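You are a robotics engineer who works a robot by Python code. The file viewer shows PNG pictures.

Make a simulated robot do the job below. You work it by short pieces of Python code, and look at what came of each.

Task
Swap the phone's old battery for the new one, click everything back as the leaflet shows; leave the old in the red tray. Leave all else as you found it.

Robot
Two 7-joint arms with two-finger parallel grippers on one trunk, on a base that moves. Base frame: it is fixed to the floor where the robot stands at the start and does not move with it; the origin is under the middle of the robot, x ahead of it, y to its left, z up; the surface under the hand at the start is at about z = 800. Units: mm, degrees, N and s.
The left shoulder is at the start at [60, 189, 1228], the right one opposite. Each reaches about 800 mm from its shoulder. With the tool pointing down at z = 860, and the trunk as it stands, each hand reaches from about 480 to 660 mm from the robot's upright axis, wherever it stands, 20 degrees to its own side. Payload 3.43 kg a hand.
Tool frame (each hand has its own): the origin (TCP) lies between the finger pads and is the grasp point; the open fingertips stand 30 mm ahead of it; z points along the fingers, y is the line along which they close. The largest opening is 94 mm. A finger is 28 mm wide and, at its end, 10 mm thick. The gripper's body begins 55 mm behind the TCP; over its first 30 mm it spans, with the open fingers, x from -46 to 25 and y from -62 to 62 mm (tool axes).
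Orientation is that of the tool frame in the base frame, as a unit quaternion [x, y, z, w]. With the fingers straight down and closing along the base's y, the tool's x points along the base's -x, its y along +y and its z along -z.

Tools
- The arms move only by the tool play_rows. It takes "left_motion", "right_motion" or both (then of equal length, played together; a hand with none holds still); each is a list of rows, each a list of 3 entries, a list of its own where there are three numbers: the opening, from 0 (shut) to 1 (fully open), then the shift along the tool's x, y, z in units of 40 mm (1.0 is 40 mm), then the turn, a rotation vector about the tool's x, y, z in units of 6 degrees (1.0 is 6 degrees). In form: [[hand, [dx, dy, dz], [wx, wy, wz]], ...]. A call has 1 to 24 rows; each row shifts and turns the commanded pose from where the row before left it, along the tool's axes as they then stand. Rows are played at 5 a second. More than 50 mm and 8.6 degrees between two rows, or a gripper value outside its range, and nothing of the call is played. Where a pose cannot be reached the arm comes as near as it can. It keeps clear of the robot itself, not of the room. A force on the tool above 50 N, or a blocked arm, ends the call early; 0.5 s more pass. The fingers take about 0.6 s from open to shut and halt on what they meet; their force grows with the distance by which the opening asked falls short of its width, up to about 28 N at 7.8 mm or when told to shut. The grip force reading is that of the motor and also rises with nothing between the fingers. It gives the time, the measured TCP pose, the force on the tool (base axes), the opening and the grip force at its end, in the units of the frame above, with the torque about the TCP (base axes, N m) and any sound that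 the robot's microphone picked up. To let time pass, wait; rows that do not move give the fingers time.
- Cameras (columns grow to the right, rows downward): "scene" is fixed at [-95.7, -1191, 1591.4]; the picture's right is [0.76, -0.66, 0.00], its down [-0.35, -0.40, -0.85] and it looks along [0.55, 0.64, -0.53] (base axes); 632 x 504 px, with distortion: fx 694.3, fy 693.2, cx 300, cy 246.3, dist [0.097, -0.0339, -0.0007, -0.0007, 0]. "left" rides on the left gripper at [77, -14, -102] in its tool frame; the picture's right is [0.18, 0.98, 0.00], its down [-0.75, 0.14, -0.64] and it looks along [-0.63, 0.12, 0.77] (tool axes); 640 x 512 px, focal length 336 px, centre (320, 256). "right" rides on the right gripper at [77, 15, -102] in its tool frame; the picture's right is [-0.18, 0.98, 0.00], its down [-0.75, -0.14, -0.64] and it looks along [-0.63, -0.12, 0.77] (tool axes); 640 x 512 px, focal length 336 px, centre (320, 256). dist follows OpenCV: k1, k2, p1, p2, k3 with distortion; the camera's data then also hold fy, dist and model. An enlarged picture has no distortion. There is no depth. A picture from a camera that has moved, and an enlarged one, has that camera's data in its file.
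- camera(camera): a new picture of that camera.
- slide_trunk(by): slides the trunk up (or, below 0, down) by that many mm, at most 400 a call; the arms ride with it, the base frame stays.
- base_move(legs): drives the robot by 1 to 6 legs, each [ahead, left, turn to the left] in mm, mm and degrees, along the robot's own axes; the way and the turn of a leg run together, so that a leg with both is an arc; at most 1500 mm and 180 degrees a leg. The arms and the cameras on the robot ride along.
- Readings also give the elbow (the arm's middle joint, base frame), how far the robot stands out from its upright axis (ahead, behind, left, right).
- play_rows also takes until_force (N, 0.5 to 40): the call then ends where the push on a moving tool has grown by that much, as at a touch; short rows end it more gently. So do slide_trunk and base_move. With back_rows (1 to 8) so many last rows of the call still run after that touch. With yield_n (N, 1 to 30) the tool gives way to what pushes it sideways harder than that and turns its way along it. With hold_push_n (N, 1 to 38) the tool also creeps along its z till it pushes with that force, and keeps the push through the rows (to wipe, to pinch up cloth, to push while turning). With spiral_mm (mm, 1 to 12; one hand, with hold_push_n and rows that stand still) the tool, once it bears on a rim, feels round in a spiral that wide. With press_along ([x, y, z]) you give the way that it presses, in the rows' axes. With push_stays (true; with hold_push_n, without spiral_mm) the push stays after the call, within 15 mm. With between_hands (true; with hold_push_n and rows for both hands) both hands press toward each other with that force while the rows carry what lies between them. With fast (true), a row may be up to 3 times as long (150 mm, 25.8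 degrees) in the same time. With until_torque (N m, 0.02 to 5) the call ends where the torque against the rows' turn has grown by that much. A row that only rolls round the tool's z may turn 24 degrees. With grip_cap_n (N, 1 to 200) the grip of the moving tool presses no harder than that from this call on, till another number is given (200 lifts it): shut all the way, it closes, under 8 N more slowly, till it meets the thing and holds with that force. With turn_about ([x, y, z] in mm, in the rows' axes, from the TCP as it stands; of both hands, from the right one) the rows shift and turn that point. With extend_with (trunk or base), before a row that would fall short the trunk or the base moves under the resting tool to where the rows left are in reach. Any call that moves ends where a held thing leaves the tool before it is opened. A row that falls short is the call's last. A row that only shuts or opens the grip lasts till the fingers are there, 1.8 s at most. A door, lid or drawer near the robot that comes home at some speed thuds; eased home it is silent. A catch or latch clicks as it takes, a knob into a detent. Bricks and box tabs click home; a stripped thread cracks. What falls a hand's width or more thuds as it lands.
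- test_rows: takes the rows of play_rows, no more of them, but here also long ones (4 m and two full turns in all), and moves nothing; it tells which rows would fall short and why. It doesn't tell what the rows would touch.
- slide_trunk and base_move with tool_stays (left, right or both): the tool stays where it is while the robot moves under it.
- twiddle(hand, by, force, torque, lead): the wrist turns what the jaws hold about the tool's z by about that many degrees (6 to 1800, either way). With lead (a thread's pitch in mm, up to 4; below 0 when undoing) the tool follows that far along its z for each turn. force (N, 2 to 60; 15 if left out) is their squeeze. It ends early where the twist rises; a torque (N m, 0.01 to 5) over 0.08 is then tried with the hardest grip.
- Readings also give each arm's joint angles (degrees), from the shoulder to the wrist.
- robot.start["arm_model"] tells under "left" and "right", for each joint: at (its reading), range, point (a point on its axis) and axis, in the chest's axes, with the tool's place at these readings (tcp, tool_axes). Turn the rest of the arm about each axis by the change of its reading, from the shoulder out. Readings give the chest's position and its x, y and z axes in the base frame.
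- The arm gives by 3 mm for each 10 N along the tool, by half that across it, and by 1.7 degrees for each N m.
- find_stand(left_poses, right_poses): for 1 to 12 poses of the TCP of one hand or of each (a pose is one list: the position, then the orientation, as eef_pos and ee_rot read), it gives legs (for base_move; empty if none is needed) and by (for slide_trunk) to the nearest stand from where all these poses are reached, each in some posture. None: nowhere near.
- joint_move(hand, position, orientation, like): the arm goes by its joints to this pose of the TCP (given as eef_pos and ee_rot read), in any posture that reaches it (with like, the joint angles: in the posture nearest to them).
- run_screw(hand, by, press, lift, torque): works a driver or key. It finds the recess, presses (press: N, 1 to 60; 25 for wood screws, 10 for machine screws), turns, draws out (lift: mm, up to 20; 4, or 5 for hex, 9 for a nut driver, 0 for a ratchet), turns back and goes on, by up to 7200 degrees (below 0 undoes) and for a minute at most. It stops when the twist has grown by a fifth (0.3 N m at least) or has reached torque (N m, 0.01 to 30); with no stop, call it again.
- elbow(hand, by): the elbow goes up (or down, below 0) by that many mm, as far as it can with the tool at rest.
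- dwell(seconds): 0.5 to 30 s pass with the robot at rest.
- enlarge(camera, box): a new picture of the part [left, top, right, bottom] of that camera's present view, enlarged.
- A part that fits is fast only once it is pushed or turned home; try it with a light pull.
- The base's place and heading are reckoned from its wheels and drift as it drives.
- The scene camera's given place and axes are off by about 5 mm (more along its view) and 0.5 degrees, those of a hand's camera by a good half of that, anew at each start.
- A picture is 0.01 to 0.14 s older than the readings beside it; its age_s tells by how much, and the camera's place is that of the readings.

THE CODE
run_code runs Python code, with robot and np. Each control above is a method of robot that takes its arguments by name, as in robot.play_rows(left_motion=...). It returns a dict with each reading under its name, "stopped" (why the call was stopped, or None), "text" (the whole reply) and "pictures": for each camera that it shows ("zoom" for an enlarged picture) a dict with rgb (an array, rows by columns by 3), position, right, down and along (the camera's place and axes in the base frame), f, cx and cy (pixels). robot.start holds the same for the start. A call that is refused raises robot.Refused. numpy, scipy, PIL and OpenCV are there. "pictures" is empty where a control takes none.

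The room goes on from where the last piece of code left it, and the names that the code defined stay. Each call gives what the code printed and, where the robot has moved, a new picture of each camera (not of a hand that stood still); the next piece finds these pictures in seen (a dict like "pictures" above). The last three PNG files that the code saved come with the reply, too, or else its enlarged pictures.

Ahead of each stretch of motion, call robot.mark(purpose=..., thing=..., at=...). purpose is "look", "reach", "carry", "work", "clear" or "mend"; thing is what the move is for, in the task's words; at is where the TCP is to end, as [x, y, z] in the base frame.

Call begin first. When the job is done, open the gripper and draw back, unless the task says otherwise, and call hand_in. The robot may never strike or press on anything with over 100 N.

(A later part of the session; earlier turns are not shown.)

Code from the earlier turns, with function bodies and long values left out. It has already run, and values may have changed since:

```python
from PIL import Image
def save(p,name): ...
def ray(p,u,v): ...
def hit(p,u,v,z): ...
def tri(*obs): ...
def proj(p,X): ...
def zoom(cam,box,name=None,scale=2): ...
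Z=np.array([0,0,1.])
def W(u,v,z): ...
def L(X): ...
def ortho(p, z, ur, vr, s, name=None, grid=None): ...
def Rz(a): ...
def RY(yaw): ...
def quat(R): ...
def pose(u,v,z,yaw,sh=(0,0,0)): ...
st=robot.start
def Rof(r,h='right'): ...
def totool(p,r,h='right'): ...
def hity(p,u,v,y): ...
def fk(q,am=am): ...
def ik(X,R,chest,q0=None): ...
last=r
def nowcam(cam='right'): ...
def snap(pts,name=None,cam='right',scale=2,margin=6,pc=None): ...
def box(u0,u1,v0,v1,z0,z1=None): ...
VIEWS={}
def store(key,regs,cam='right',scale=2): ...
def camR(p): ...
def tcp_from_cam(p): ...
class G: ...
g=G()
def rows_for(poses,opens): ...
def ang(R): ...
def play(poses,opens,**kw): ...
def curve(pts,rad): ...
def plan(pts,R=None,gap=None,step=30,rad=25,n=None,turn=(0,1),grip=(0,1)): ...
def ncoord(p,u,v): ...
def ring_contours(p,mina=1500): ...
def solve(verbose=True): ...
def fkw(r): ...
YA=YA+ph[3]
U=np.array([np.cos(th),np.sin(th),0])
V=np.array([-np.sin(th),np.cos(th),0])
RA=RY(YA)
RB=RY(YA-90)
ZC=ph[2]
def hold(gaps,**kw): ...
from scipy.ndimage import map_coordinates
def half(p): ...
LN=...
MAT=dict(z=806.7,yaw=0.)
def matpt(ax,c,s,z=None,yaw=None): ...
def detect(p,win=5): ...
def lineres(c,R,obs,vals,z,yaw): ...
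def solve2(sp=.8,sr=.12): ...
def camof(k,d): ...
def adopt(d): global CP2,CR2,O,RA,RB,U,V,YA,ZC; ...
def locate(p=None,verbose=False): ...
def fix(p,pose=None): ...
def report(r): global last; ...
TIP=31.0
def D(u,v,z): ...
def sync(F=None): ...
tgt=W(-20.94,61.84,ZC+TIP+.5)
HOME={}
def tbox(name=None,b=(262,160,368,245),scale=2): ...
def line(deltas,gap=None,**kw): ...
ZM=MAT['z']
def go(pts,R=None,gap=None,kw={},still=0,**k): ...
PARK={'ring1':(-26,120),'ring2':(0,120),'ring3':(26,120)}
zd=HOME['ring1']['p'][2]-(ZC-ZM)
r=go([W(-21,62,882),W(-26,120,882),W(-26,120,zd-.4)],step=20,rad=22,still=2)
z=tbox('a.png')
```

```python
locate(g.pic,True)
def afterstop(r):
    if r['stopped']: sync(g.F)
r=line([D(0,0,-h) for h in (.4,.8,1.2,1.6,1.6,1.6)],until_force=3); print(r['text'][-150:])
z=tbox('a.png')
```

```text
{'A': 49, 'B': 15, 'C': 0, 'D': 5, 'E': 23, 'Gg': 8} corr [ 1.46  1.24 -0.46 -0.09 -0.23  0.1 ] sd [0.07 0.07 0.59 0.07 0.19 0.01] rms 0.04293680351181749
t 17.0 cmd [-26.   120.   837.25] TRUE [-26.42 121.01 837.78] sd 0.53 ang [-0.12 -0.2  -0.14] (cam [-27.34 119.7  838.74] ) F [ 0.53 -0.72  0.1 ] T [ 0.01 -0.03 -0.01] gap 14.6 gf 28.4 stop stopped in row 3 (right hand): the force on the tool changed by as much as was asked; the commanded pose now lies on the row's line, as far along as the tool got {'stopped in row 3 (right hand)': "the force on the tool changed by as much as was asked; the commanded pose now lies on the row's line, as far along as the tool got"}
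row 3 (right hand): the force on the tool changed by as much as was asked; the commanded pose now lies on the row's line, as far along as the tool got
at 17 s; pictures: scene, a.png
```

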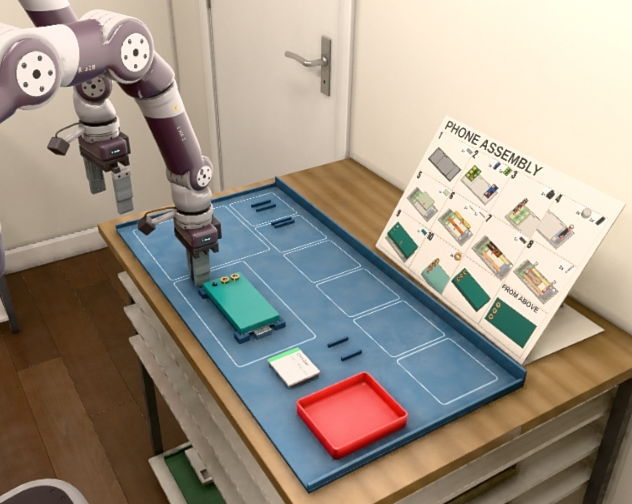

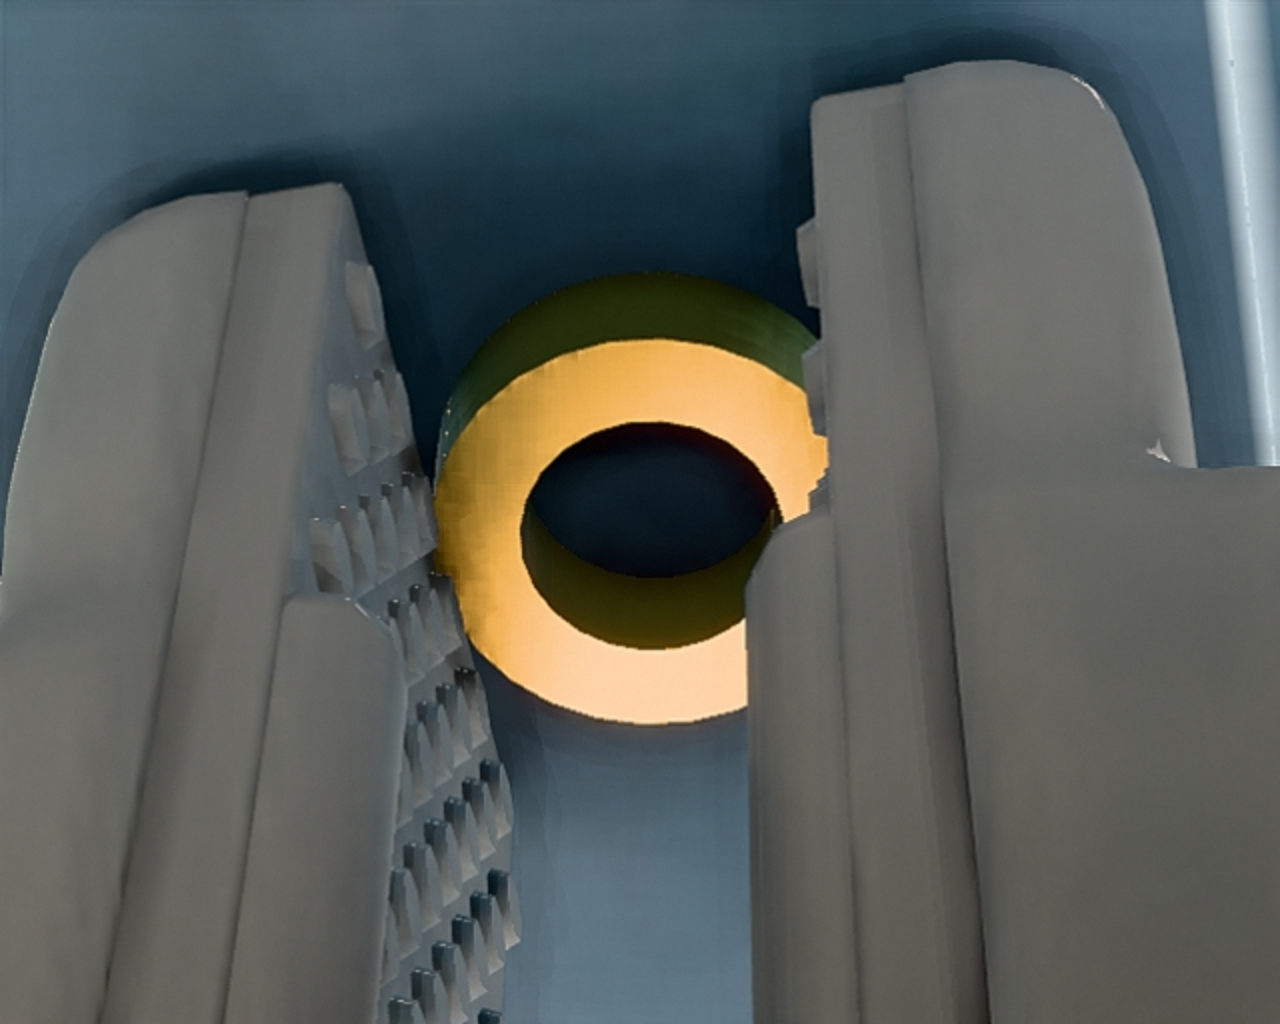

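```python
def detect(p,win=5):
    im=p['rgb'].astype(float);H,Wd=im.shape[:2];out=[];imR=im[...,0];imB=im[...,2]
    for nm,(ax,c,segs) in LN.items():
        for a,b in segs:
            s=np.arange(a,b,2.5);X=matpt(ax,c,s);ok=(X-p['position'])@p['along']>30
            q=proj(p,X);t=proj(p,matpt(ax,c,s+.5))-q;t/=np.linalg.norm(t,axis=1)[:,None];n=np.c_[-t[:,1],t[:,0]]
            ppm=np.abs(((proj(p,matpt(ax,c+1,s))-q)*n).sum(1))
            for qi,ni,ti,o,pm in zip(q,n,t,ok,ppm):
                if not(o and 8<qi[0]<Wd-8 and 8<qi[1]<H-8) or pm<.3: continue
                hw=int(4*(1.1*pm+2.2));wi=int(4*min(win,3.5*pm));ts=np.arange(-wi-hw,wi+hw+1)/4
                xy=(qi+np.array([-1,0,1])[:,None,None]*ti+ts[None,:,None]*ni).reshape(-1,2).T[::-1]
                Rr=map_coordinates(imR,xy,order=1,mode='nearest').reshape(3,-1).mean(0);Bb=map_coordinates(imB,xy,order=1,mode='nearest').reshape(3,-1).mean(0)
                k=max(1,int(4*pm));i=hw+np.argmax(np.convolve(Rr,np.ones(2*k+1),'same')[hw:-hw]);l,rr_=i-hw,i+hw
                if Bb[l]-Rr[l]<22 or Bb[rr_]-Rr[rr_]<22 or abs(Rr[l]-Rr[rr_])>22 or Bb[i]<Rr[i]-12: continue
                w=Rr[l:rr_+1]-np.linspace(Rr[l],Rr[rr_],2*hw+1)
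                if w.max()<40: continue
                w=np.clip(w-.25*w.max(),0,None);m=(w*ts[l:rr_+1]).sum()/w.sum()
                out.append((nm,*ncoord(p,*(qi+m*ni))))
    return out
for k in VIEWS: t,R=locate(VIEWS[k]['full'],True);print(k,L(t),ang(R)-[YA,0,0])
t,R=locate(g.pic,True);print(L(t),ang(R)-[YA,0,0])
PARK['ring1']=L(t)
g.cp=t;sync()
robot.mark(purpose='clear',thing='camera ring 1',at=list(t))
r=hold([17,22])
z=tbox('a.png')
robot.mark(purpose='reach',thing='camera ring 2',at=list(W(0,61.84,ZC+TIP+.8)))
p=L(g.p)
r=go([W(p[0],p[1],884),W(0,61.84,884),W(0,61.84,872)],gap=23,step=22,rad=22)
z=tbox('b.png')
```

```text
{'A': 99, 'B': 73, 'C': 53, 'D': 32, 'E': 35, 'Gg': 19} corr [0.91 0.26 0.18 0.05 0.02 0.02] sd [0.06 0.15 0.1  0.02 0.02 0.02] rms 0.05558482961451811
p0 [-135.06 -106.72 1000.6 ] [10.17  0.21  0.16]
{'A': 105, 'B': 52, 'C': 53, 'D': 53, 'E': 78, 'Gg': 33} corr [-0.24 -0.2  -0.74  0.01 -0.09  0.02] sd [0.03 0.05 0.04 0.02 0.02 0.01] rms 0.031567428628435874
p1 [-27.62  57.01 925.53] [-0.29 -0.15  0.02]
{'A': 85, 'B': 58, 'C': 30, 'D': 53, 'E': 66, 'Gg': 20} corr [-0.04 -0.98  0.31 -0.04  0.03 -0.02] sd [0.01 0.04 0.05 0.02 0.02 0.01] rms 0.03442666429032036
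p2 [-20.05  61.21 877.85] [ 0.22 -0.2   0.07]
{'A': 82, 'B': 51, 'C': 26, 'D': 53, 'E': 58, 'Gg': 15} corr [-0.3   1.38  0.29 -0.02  0.1  -0.04] sd [0.01 0.04 0.05 0.02 0.02 0.01] rms 0.032201064058853326
p3 [-21.69  61.08 863.92] [-0.12  0.16 -0.23]
{'A': 80, 'B': 16, 'C': 0, 'D': 17, 'E': 34, 'Gg': 9} corr [ 1.03  1.06 -0.24 -0.03 -0.1   0.1 ] sd [0.03 0.03 0.28 0.03 0.09 0.01] rms 0.03398361715390645
[-26.51 120.93 838.5 ] [-0.11  0.03 -0.05]
t 17.9 cmd [-26.51 120.93 838.5 ] TRUE [-25.68 120.55 838.89] sd 0.33 ang [-0.1   0.23 -0.03] (cam [-26.08 120.66 839.36] ) Fmean [-0.03  0.07 -0.09] T [-0.02 -0.03  0.  ] gap 22.0 gf 0.0 stop None 
t 20.0 cmd [  0.    61.84 872.  ] TRUE [  0.57  60.74 872.77] sd 0.07 ang [-0.09  0.34  0.07] (cam [  0.94  60.55 872.1 ] ) F [-0.08 -0.12 -0.7 ] T [-0.01  0.02  0.03] gap 22.0 gf 0.0 stop None
at 20 s; pictures: scene, right, a.png, b.png
```

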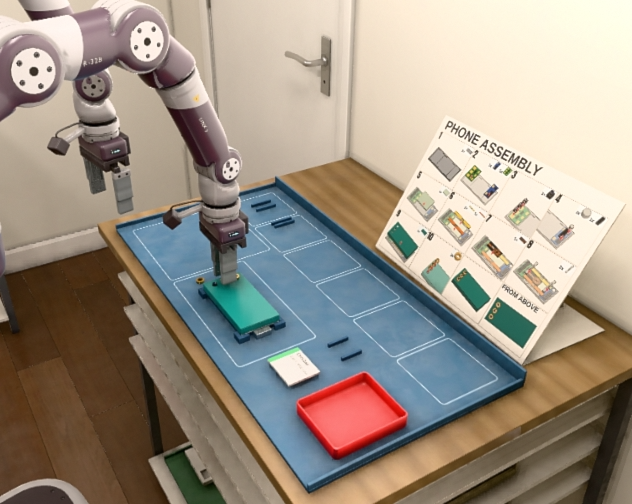

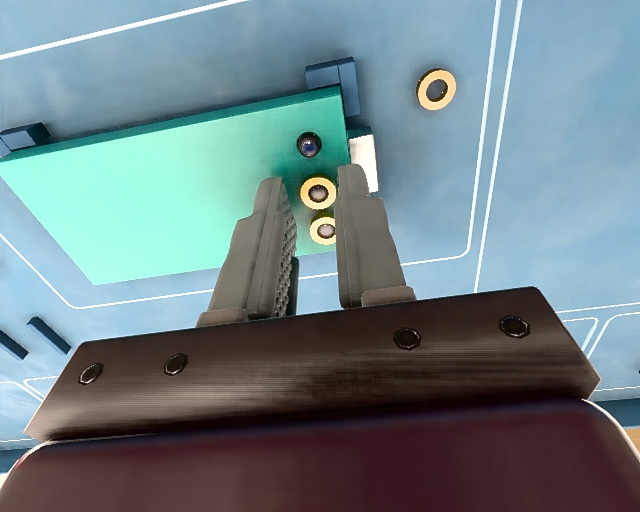

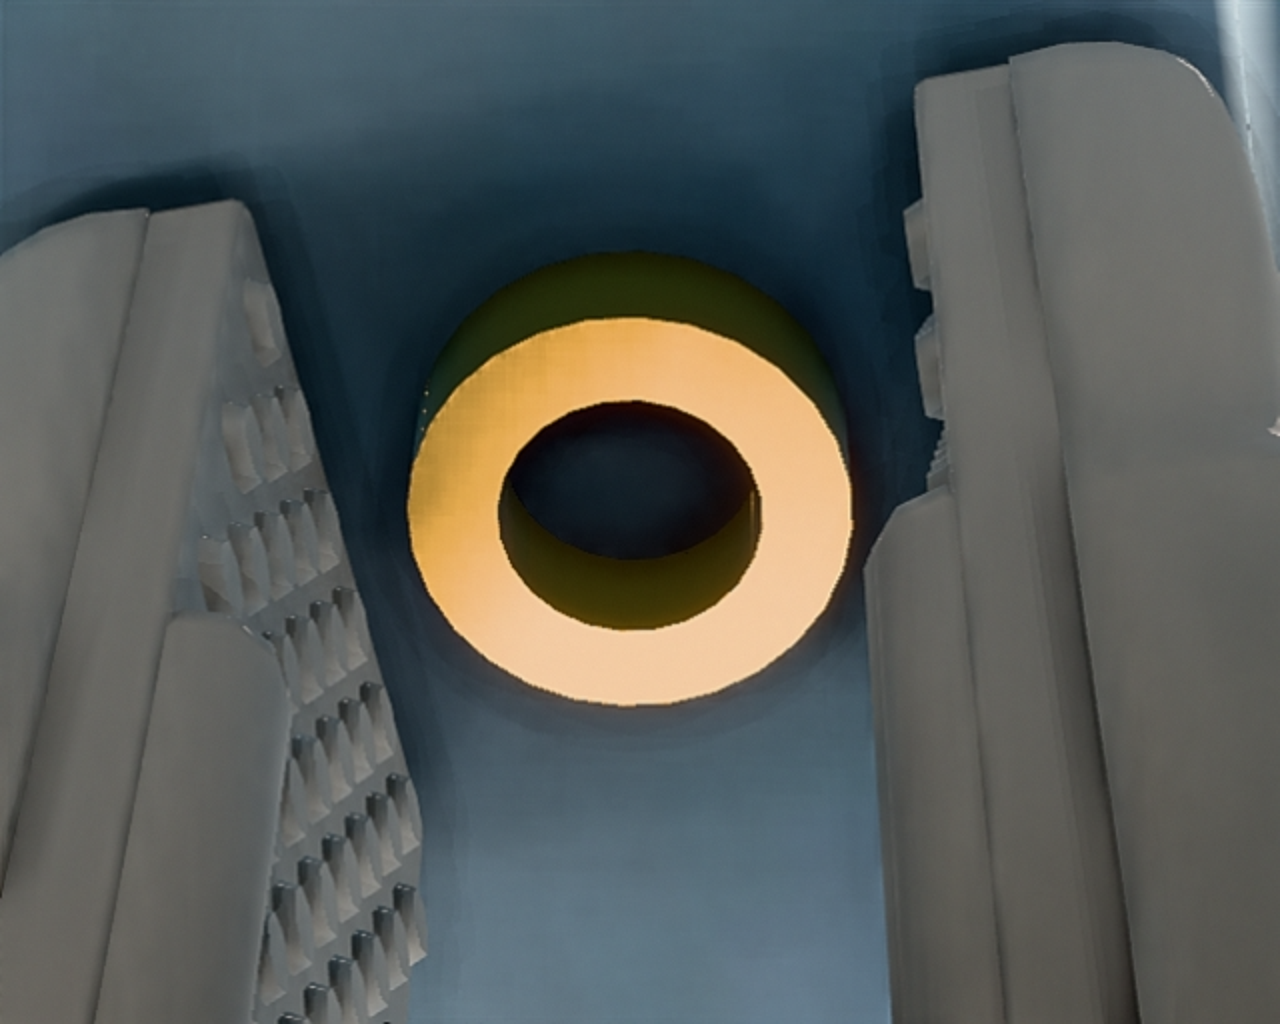

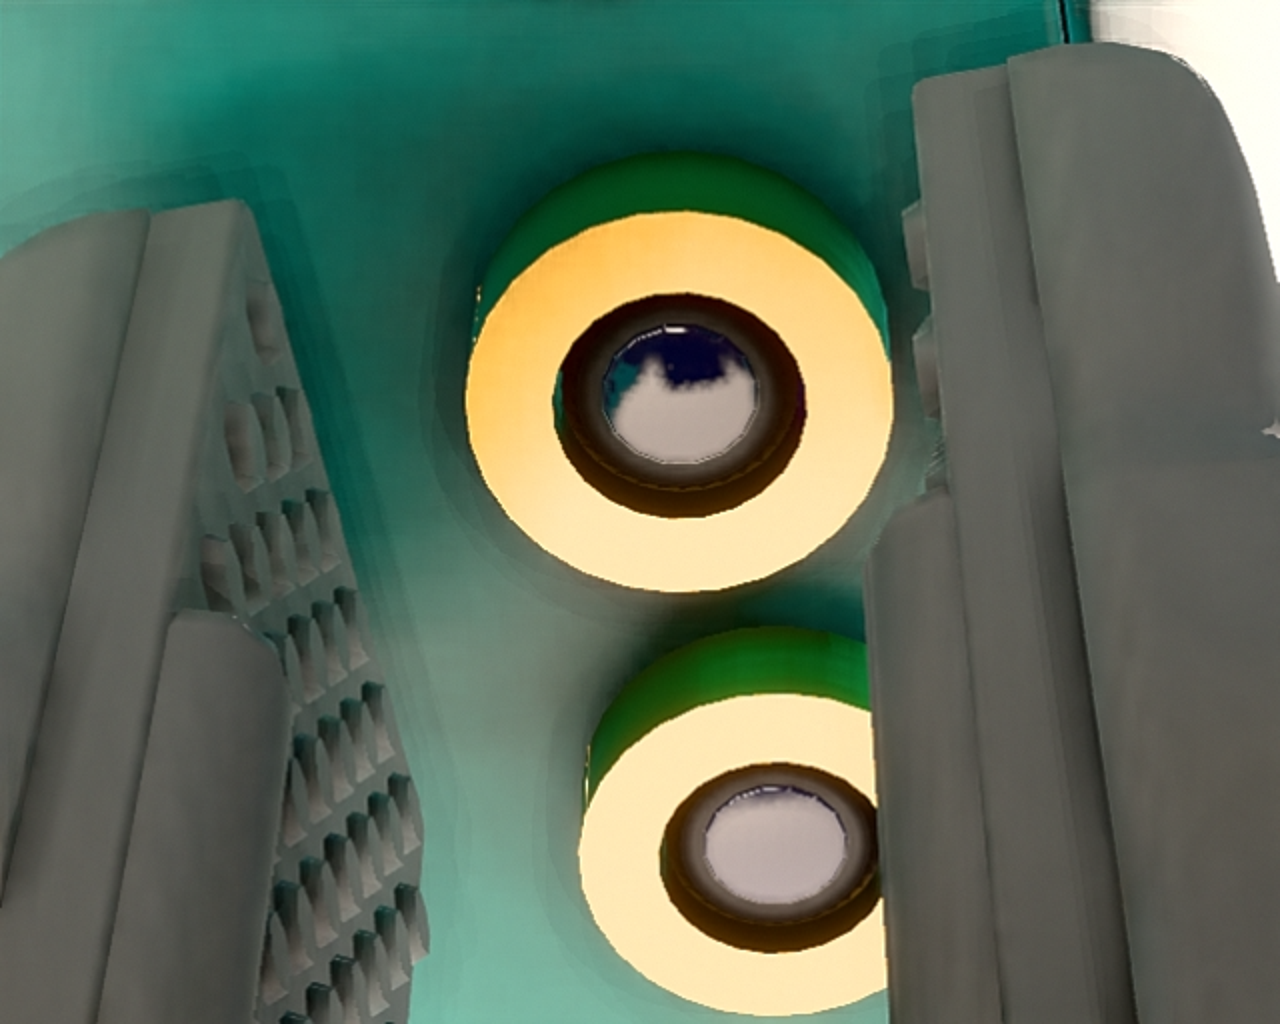

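```python
def grip_at(p,R,pre,n=3):
    ps,os_=plan([p],R,None,n=n)
    return play(ps+[ps[-1]]*4,os_+[pre/94,0,0,0])
def pull(name,hs=(1,2,3,4,5,6,7.5,9.5,12),lim=20):
    HOME[name]=dict(p=g.cp.copy(),R=g.cR.copy(),F=g.F.copy(),hand=tbox(),full=g.pic,gap=last['right_finger_gap'])
    robot.mark(purpose='work',thing=THING[name],at=list(g.p+D(0,0,hs[-1])))
    c=D(.15*g.F[0],.15*g.F[1],0)
    r=line([c+D(0,0,h) for h in hs],until_force=lim); return r
THING={'ring1':'camera ring 1','ring2':'camera ring 2','ring3':'camera ring 3','cover':'back cover','brT':'upper bracket','brB':'lower bracket','coil':'charging coil','cabN':'orange cable','cabF':'yellow cable','old':'old battery','new':'new battery'}
sync()
r=grip_at(W(0,61.75,ZC+TIP+.7),RA,17)
if abs(last['right_finger_gap']-14.6)<.8 and np.abs(g.F).max()<8:
    r=pull('ring2')
z=tbox('a.png')
```

```text
t 21.7 cmd [ -0.    61.75 864.66] TRUE [  0.36  61.86 864.02] sd 0.07 ang [0.03 0.29 0.09] (cam [ -0.5   61.64 864.26] ) Fmean [ 0.3  -1.15  2.52] T [-0.02 -0.   -0.01] gap 15.1 gf 27.8 stop None 
t 24.0 cmd [  0.05  61.58 876.66] TRUE [ -0.12  62.04 875.06] sd 0.07 ang [-0.02  0.32  0.11] (cam [ -0.96  62.56 875.61] ) F [-0.69 -0.12 -0.1 ] T [-0.02 -0.04  0.  ] gap 15.1 gf 28.0 stop None {'heard': 'pop'}
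at 24 s; pictures: scene, right, a.png
```

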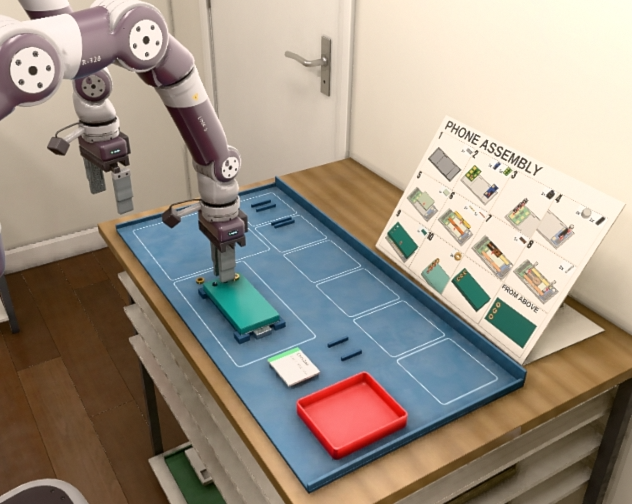

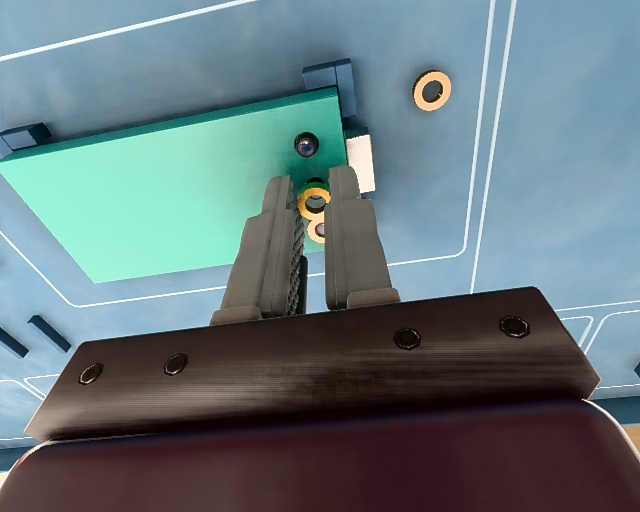

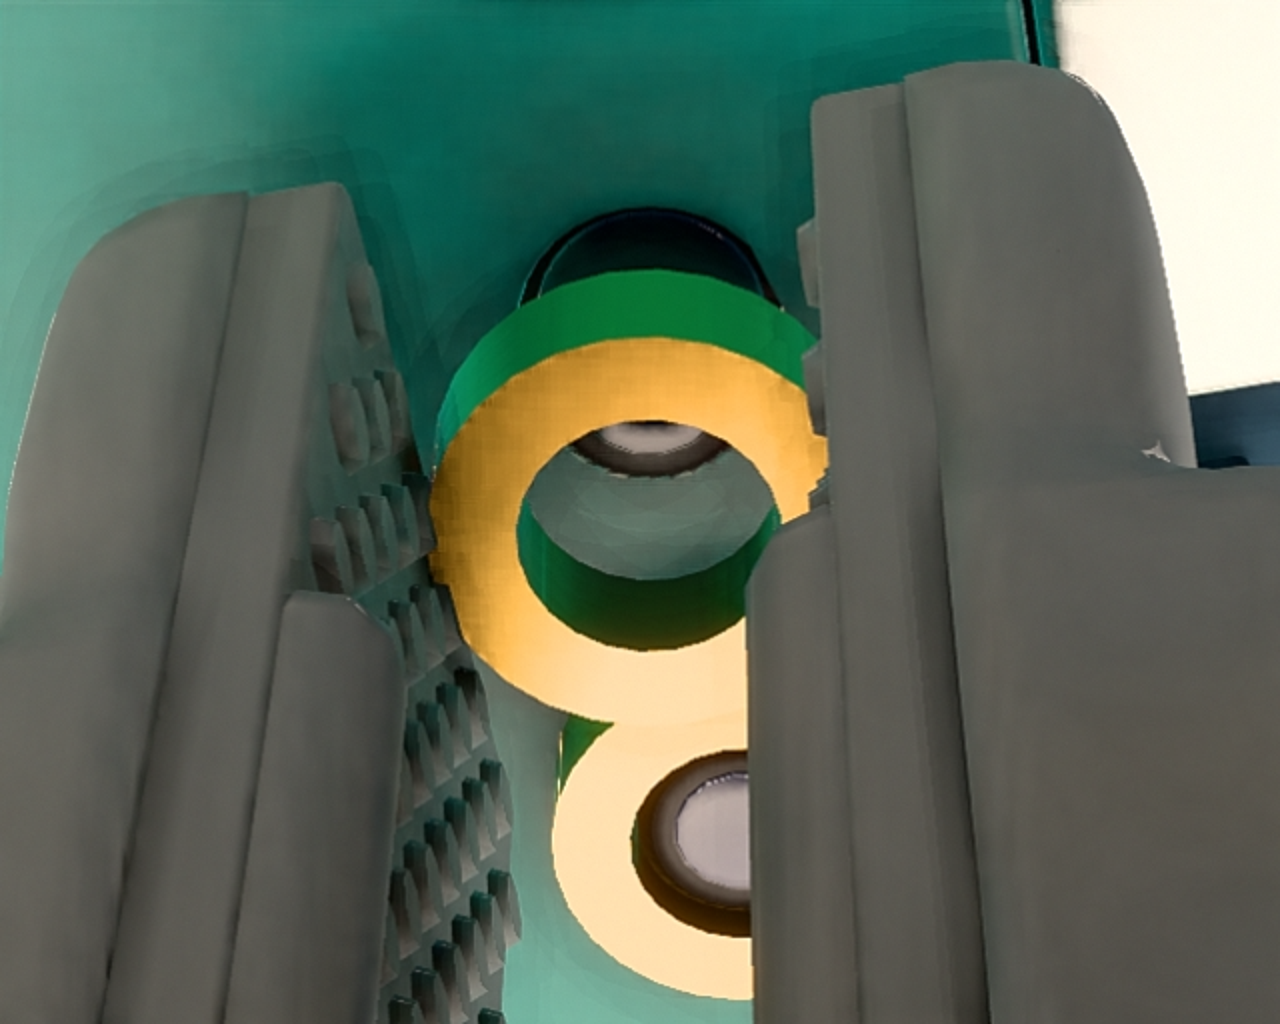

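```python
HOME['ring2']['free']=z
def syncp(k=.7,F=None):
    F=np.zeros(3) if F is None else np.array(F)
    g.p=g.p+k*(g.cp-D(.15*F[0],.15*F[1],.3*F[2])-g.p)
ZMC=806.7
def touch(dist=5,st_=.6,lim=2.5):
    hs=np.arange(st_,dist+.01,st_); r=line([D(0,0,-h) for h in hs],until_force=lim)
    if r['stopped']: syncp(1,[0,0,max(0,g.F[2]-.5)])
    return r
def report(r):
    global last
    last=r; p=nowcam(); g.pic=p; c0,_=tcp_from_cam(p); g.cp,g.cR=locate(p)
    F=np.array(r.get('right_mean force',r['right_contact_force']));T=np.array(r['right_ft_torque']); g.F=np.array([F@U,F@V,F[2]]); g.T=np.array([T@U,T@V,T[2]])
    ex={k:v for k,v in r.items() if k not in st and k not in('pictures','left_mean force','right_mean force') and 'allow a turn' not in k and not k.startswith('stopped')}
    print('t',r['t'],'cmd',L(g.p),'TRUE',L(g.cp),'sd',g.sd[:3].max().round(2),'ang',ang(g.cR)-[YA,0,0],'Fmean' if 'right_mean force' in r else 'F',g.F,'T',g.T,'gap',r['right_finger_gap'],'gf',r['right_gripper_force'],'stop',(r['stopped'] or '')[:110],ex if ex else '')
    g.log.append((g.p.copy(),g.R.copy(),g.cp,g.cR,F))
def park_ring(name,u,v):
    zd=HOME[name]['p'][2]-ZC+ZMC; p=L(g.p)
    robot.mark(purpose='carry',thing=THING[name],at=list(W(u,v,zd)))
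    go([W(p[0],p[1],881),W(u,v,881),W(u,v,zd+2)],step=20,rad=22)
    r=touch()
    if not r['stopped']: return False
    PARK[name]=L(g.cp)
    robot.mark(purpose='clear',thing=THING[name],at=list(g.p))
    hold([17,23]); return True
syncp(.6)
if park_ring('ring2',0,120):
    z=tbox('a.png')
    robot.mark(purpose='reach',thing='camera ring 3',at=list(W(20.94,61.8,ZC+TIP+.8)))
    p=L(g.p)
    r=go([W(p[0],p[1],882),W(20.94,61.8,882),W(20.94,61.8,870)],step=22,rad=22)
    z=tbox('b.png')
```

```text
t 26.0 cmd [ -0.   120.   839.76] TRUE [  1.65 121.76 839.78] sd 0.18 ang [-0.03  0.27  0.05] F [ 1.19 -0.4  -0.8 ] T [0.01 0.03 0.01] gap 15.1 gf 27.9 stop  
t 27.7 cmd [ -0.   120.   834.96] TRUE [  0.7  120.87 837.95] sd 0.19 ang [-0.02  0.32  0.07] F [-0.16 -0.23  0.3 ] T [-0.02 -0.   -0.02] gap 15.1 gf 28.3 stop stopped in row 6 (right hand): the force on the tool changed by as much as was asked; the commanded pose now l 
t 28.5 cmd [  0.7  120.87 837.95] TRUE [  0.4  121.13 838.03] sd 0.16 ang [-0.1   0.15 -0.13] Fmean [-0.2  -0.46  0.29] T [-0.02 -0.01  0.  ] gap 23.4 gf 0.1 stop  
t 30.4 cmd [ 20.94  61.8  870.  ] TRUE [ 20.73  61.73 872.3 ] sd 0.14 ang [-0.05  0.24  0.  ] F [-0.14 -0.33  0.8 ] T [ 0.02 -0.03  0.02] gap 23.4 gf 0.0 stop
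at 30 s; pictures: scene, right, a.png, b.png
```

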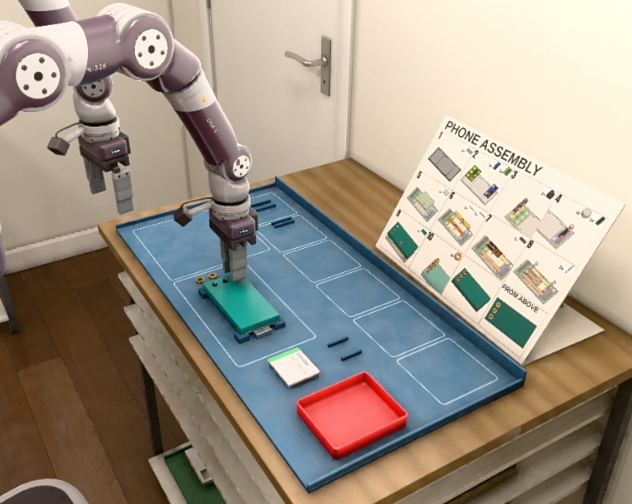

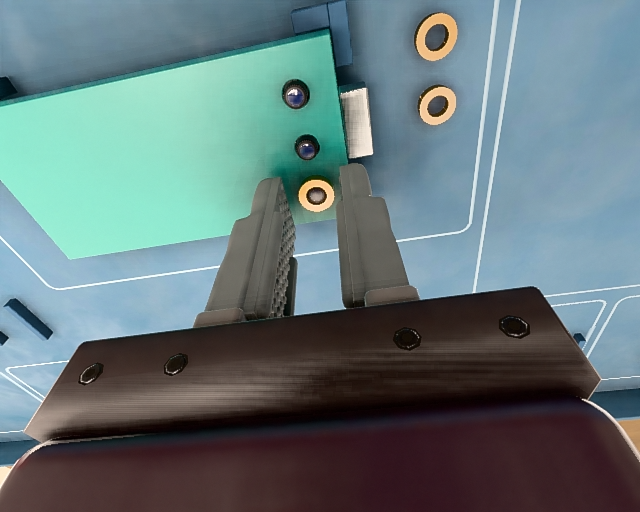

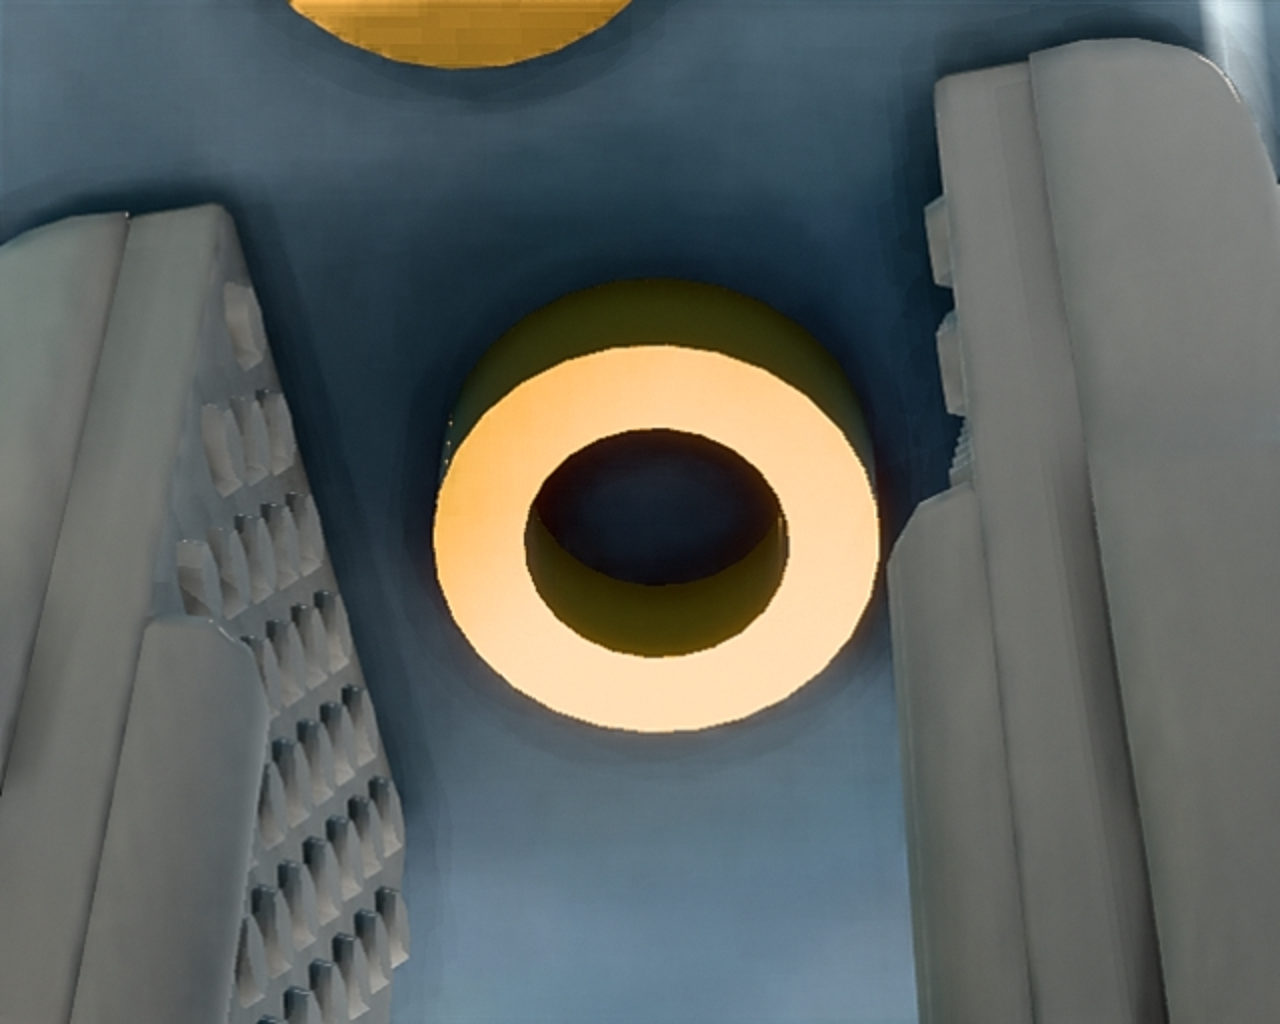

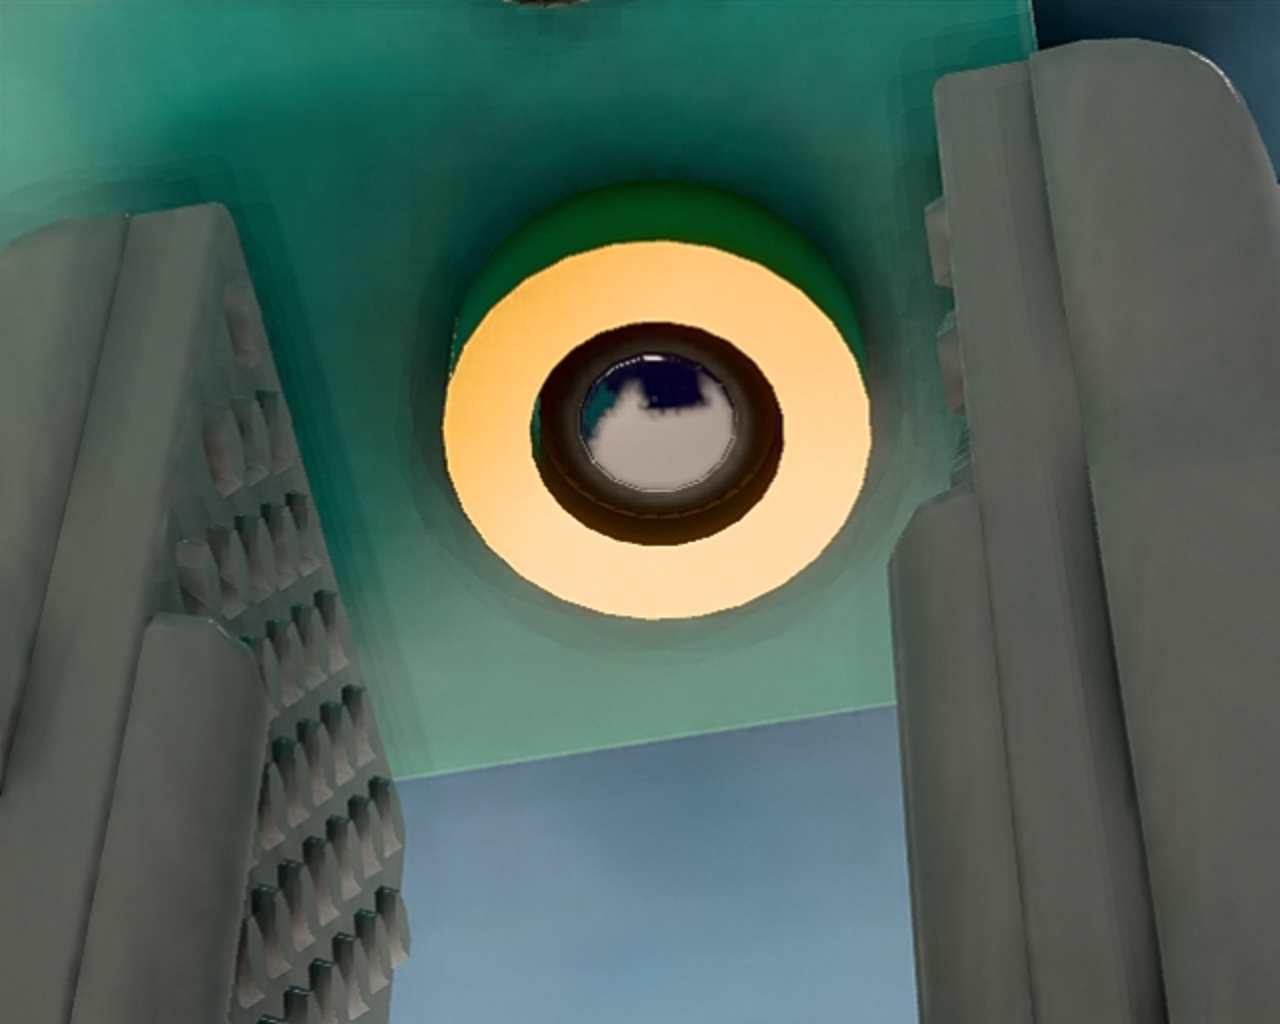

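```python
syncp(.4)
r=grip_at(W(20.94,61.75,ZC+TIP+.7),RA,17)
if abs(last['right_finger_gap']-14.8)<.9 and np.abs(g.F).max()<8:
    r=pull('ring3'); z=tbox('a.png'); HOME['ring3']['free']=z
    if r.get('heard')=='pop' and not r['stopped'] and r['right_finger_gap']>13:
        syncp(.6)
        ok=park_ring('ring3',26,120); z=tbox('b.png')
```

```text
t 32.3 cmd [ 20.94  61.75 864.66] TRUE [ 19.76  61.88 864.67] sd 0.13 ang [-0.05  0.34 -0.05] Fmean [0.06 0.61 0.12] T [-0.    0.01  0.02] gap 14.8 gf 27.6 stop  
t 34.4 cmd [ 20.95  61.84 876.66] TRUE [ 21.49  61.82 875.62] sd 0.14 ang [-0.06  0.26 -0.04] F [-0.23 -0.45 -0.3 ] T [ 0.01 -0.02 -0.03] gap 14.8 gf 28.2 stop  {'heard': 'pop'}
t 36.2 cmd [ 26.   120.   840.41] TRUE [ 26.51 120.41 838.87] sd 0.23 ang [-0.09  0.32 -0.09] F [-0.25  0.26  0.1 ] T [-0.01 -0.02 -0.02] gap 14.8 gf 28.0 stop  
t 37.5 cmd [ 26.   120.   835.61] TRUE [ 25.87 119.87 838.41] sd 0.27 ang [-0.08  0.32 -0.08] F [0.23 0.45 0.9 ] T [ 0.   -0.01  0.02] gap 14.8 gf 27.8 stop stopped in row 4 (right hand): the force on the tool changed by as much as was asked; the commanded pose now l 
t 38.2 cmd [ 25.87 119.87 838.29] TRUE [ 25.19 120.22 838.51] sd 0.23 ang [-0.12  0.09 -0.4 ] Fmean [ 0.05 -0.24  0.01] T [-0.01 -0.02  0.  ] gap 22.9 gf 0.1 stop
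at 38 s; pictures: scene, right, a.png, b.png
```

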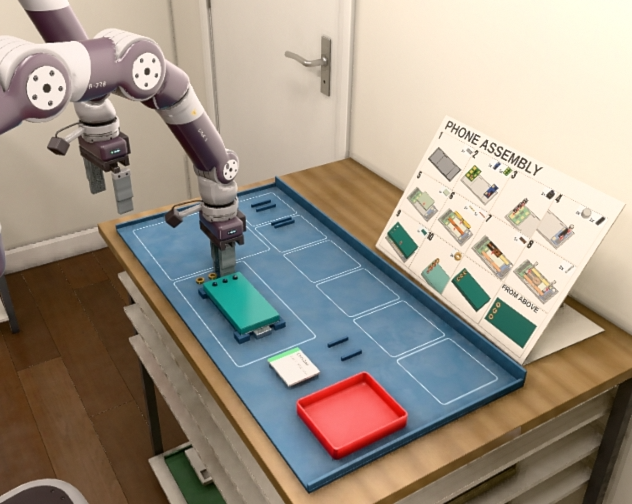

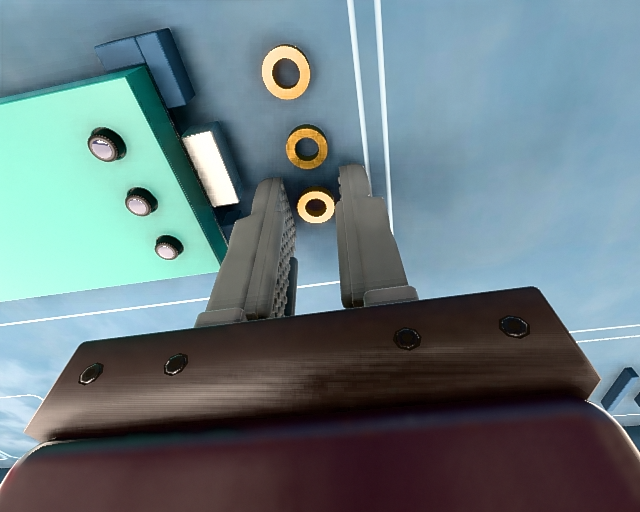

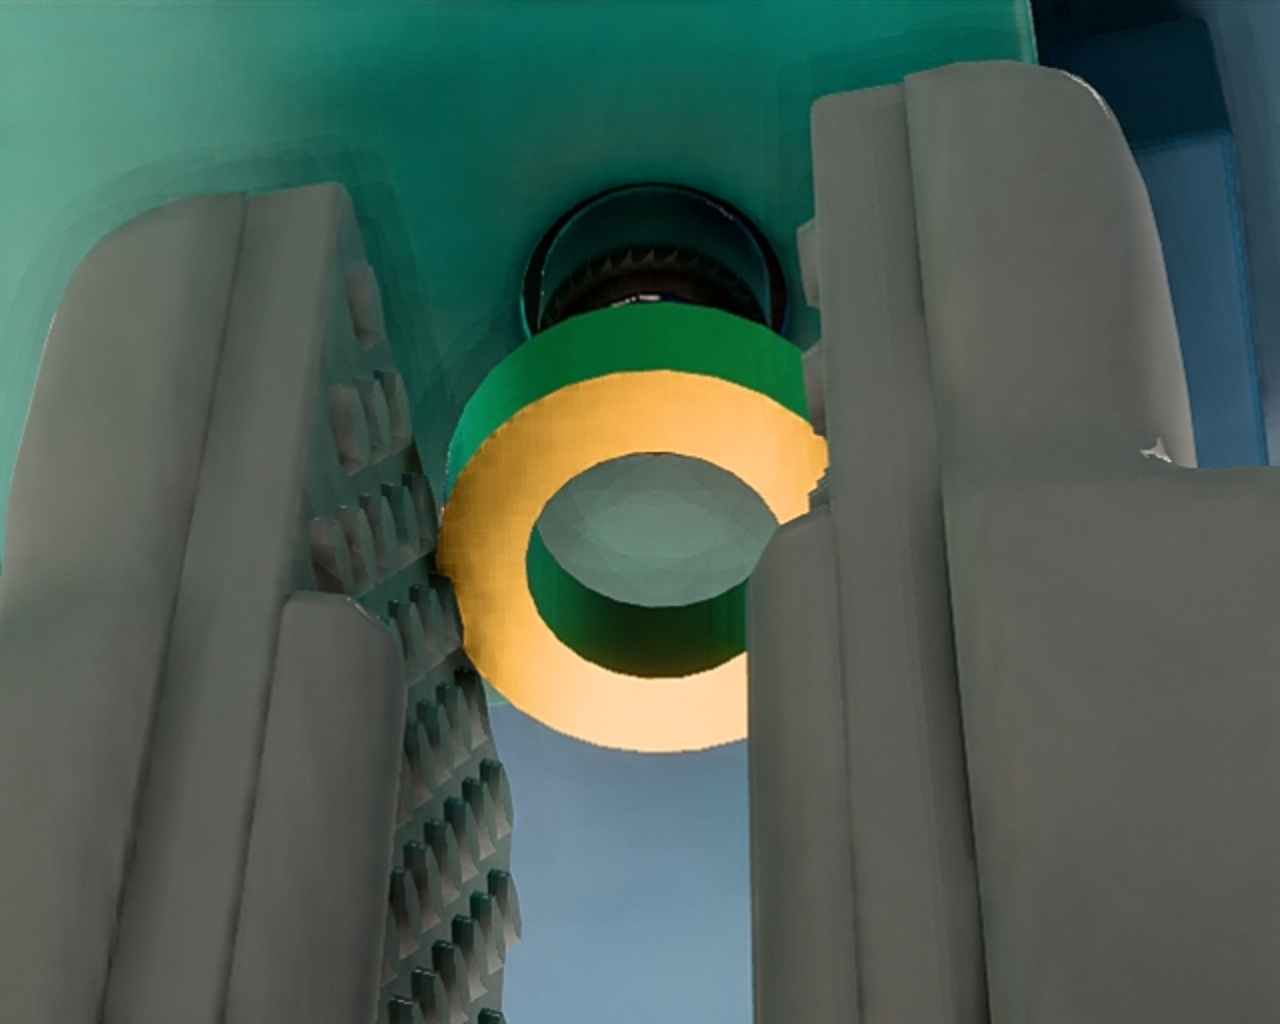

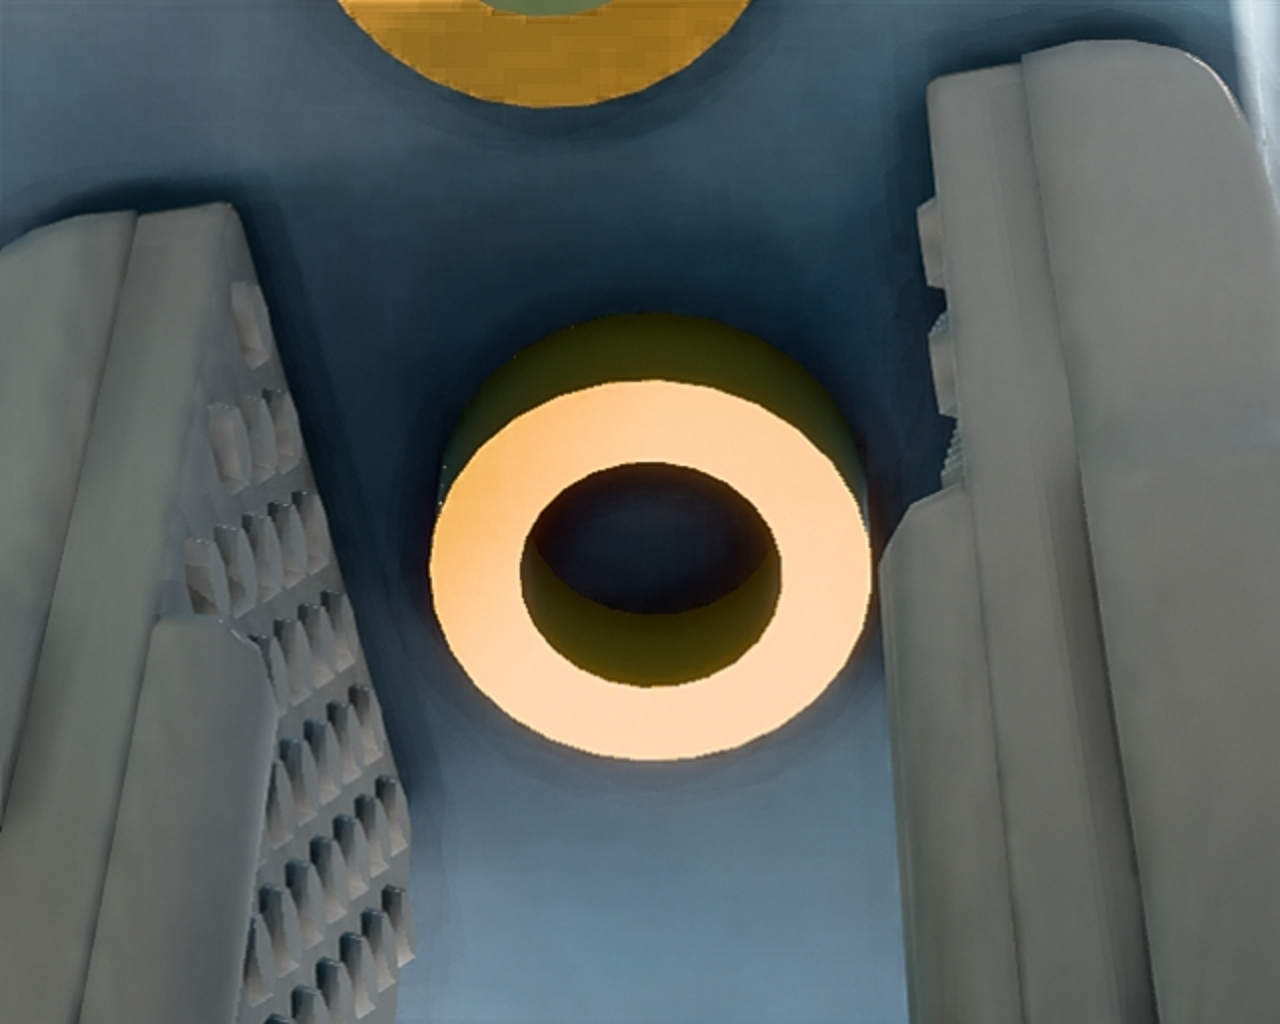

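```python
robot.mark(purpose='reach',thing='back cover',at=list(W(0,0,854)))
p=L(g.p)
r=go([W(p[0],p[1],888),W(0,0,888),W(0,0,872)],RB,gap=92,n=17,rad=28,turn=(.15,.9),grip=(.35,.8))
locate(g.pic,True)
zz=store('p4',[box(-45,45,30,90,820,840),box(-45,45,-85,0,820,835),box(-40,40,100,140,807,813)])
for q,n in zip(zz,'abc'): Image.fromarray(q['rgb']).save(n+'.png')
```

```text
t 42.0 cmd [  0.   0. 872.] TRUE [ -1.27   0.37 873.56] sd 0.81 ang [-90.33  -0.1   -0.26] F [ 0.59  0.1  -0.5 ] T [ 0.01 -0.01  0.  ] gap 91.8 gf 0.0 stop  
{'A': 58, 'B': 28, 'C': 0, 'D': 0, 'E': 0, 'Gg': 0} corr [ 1.27 -0.06  0.4  -0.03 -0.01  0.09] sd [0.26 0.81 0.03 0.05 0.12 0.02] rms 0.018937699329143954
at 42 s; pictures: scene, right, a.png, b.png, c.png
```

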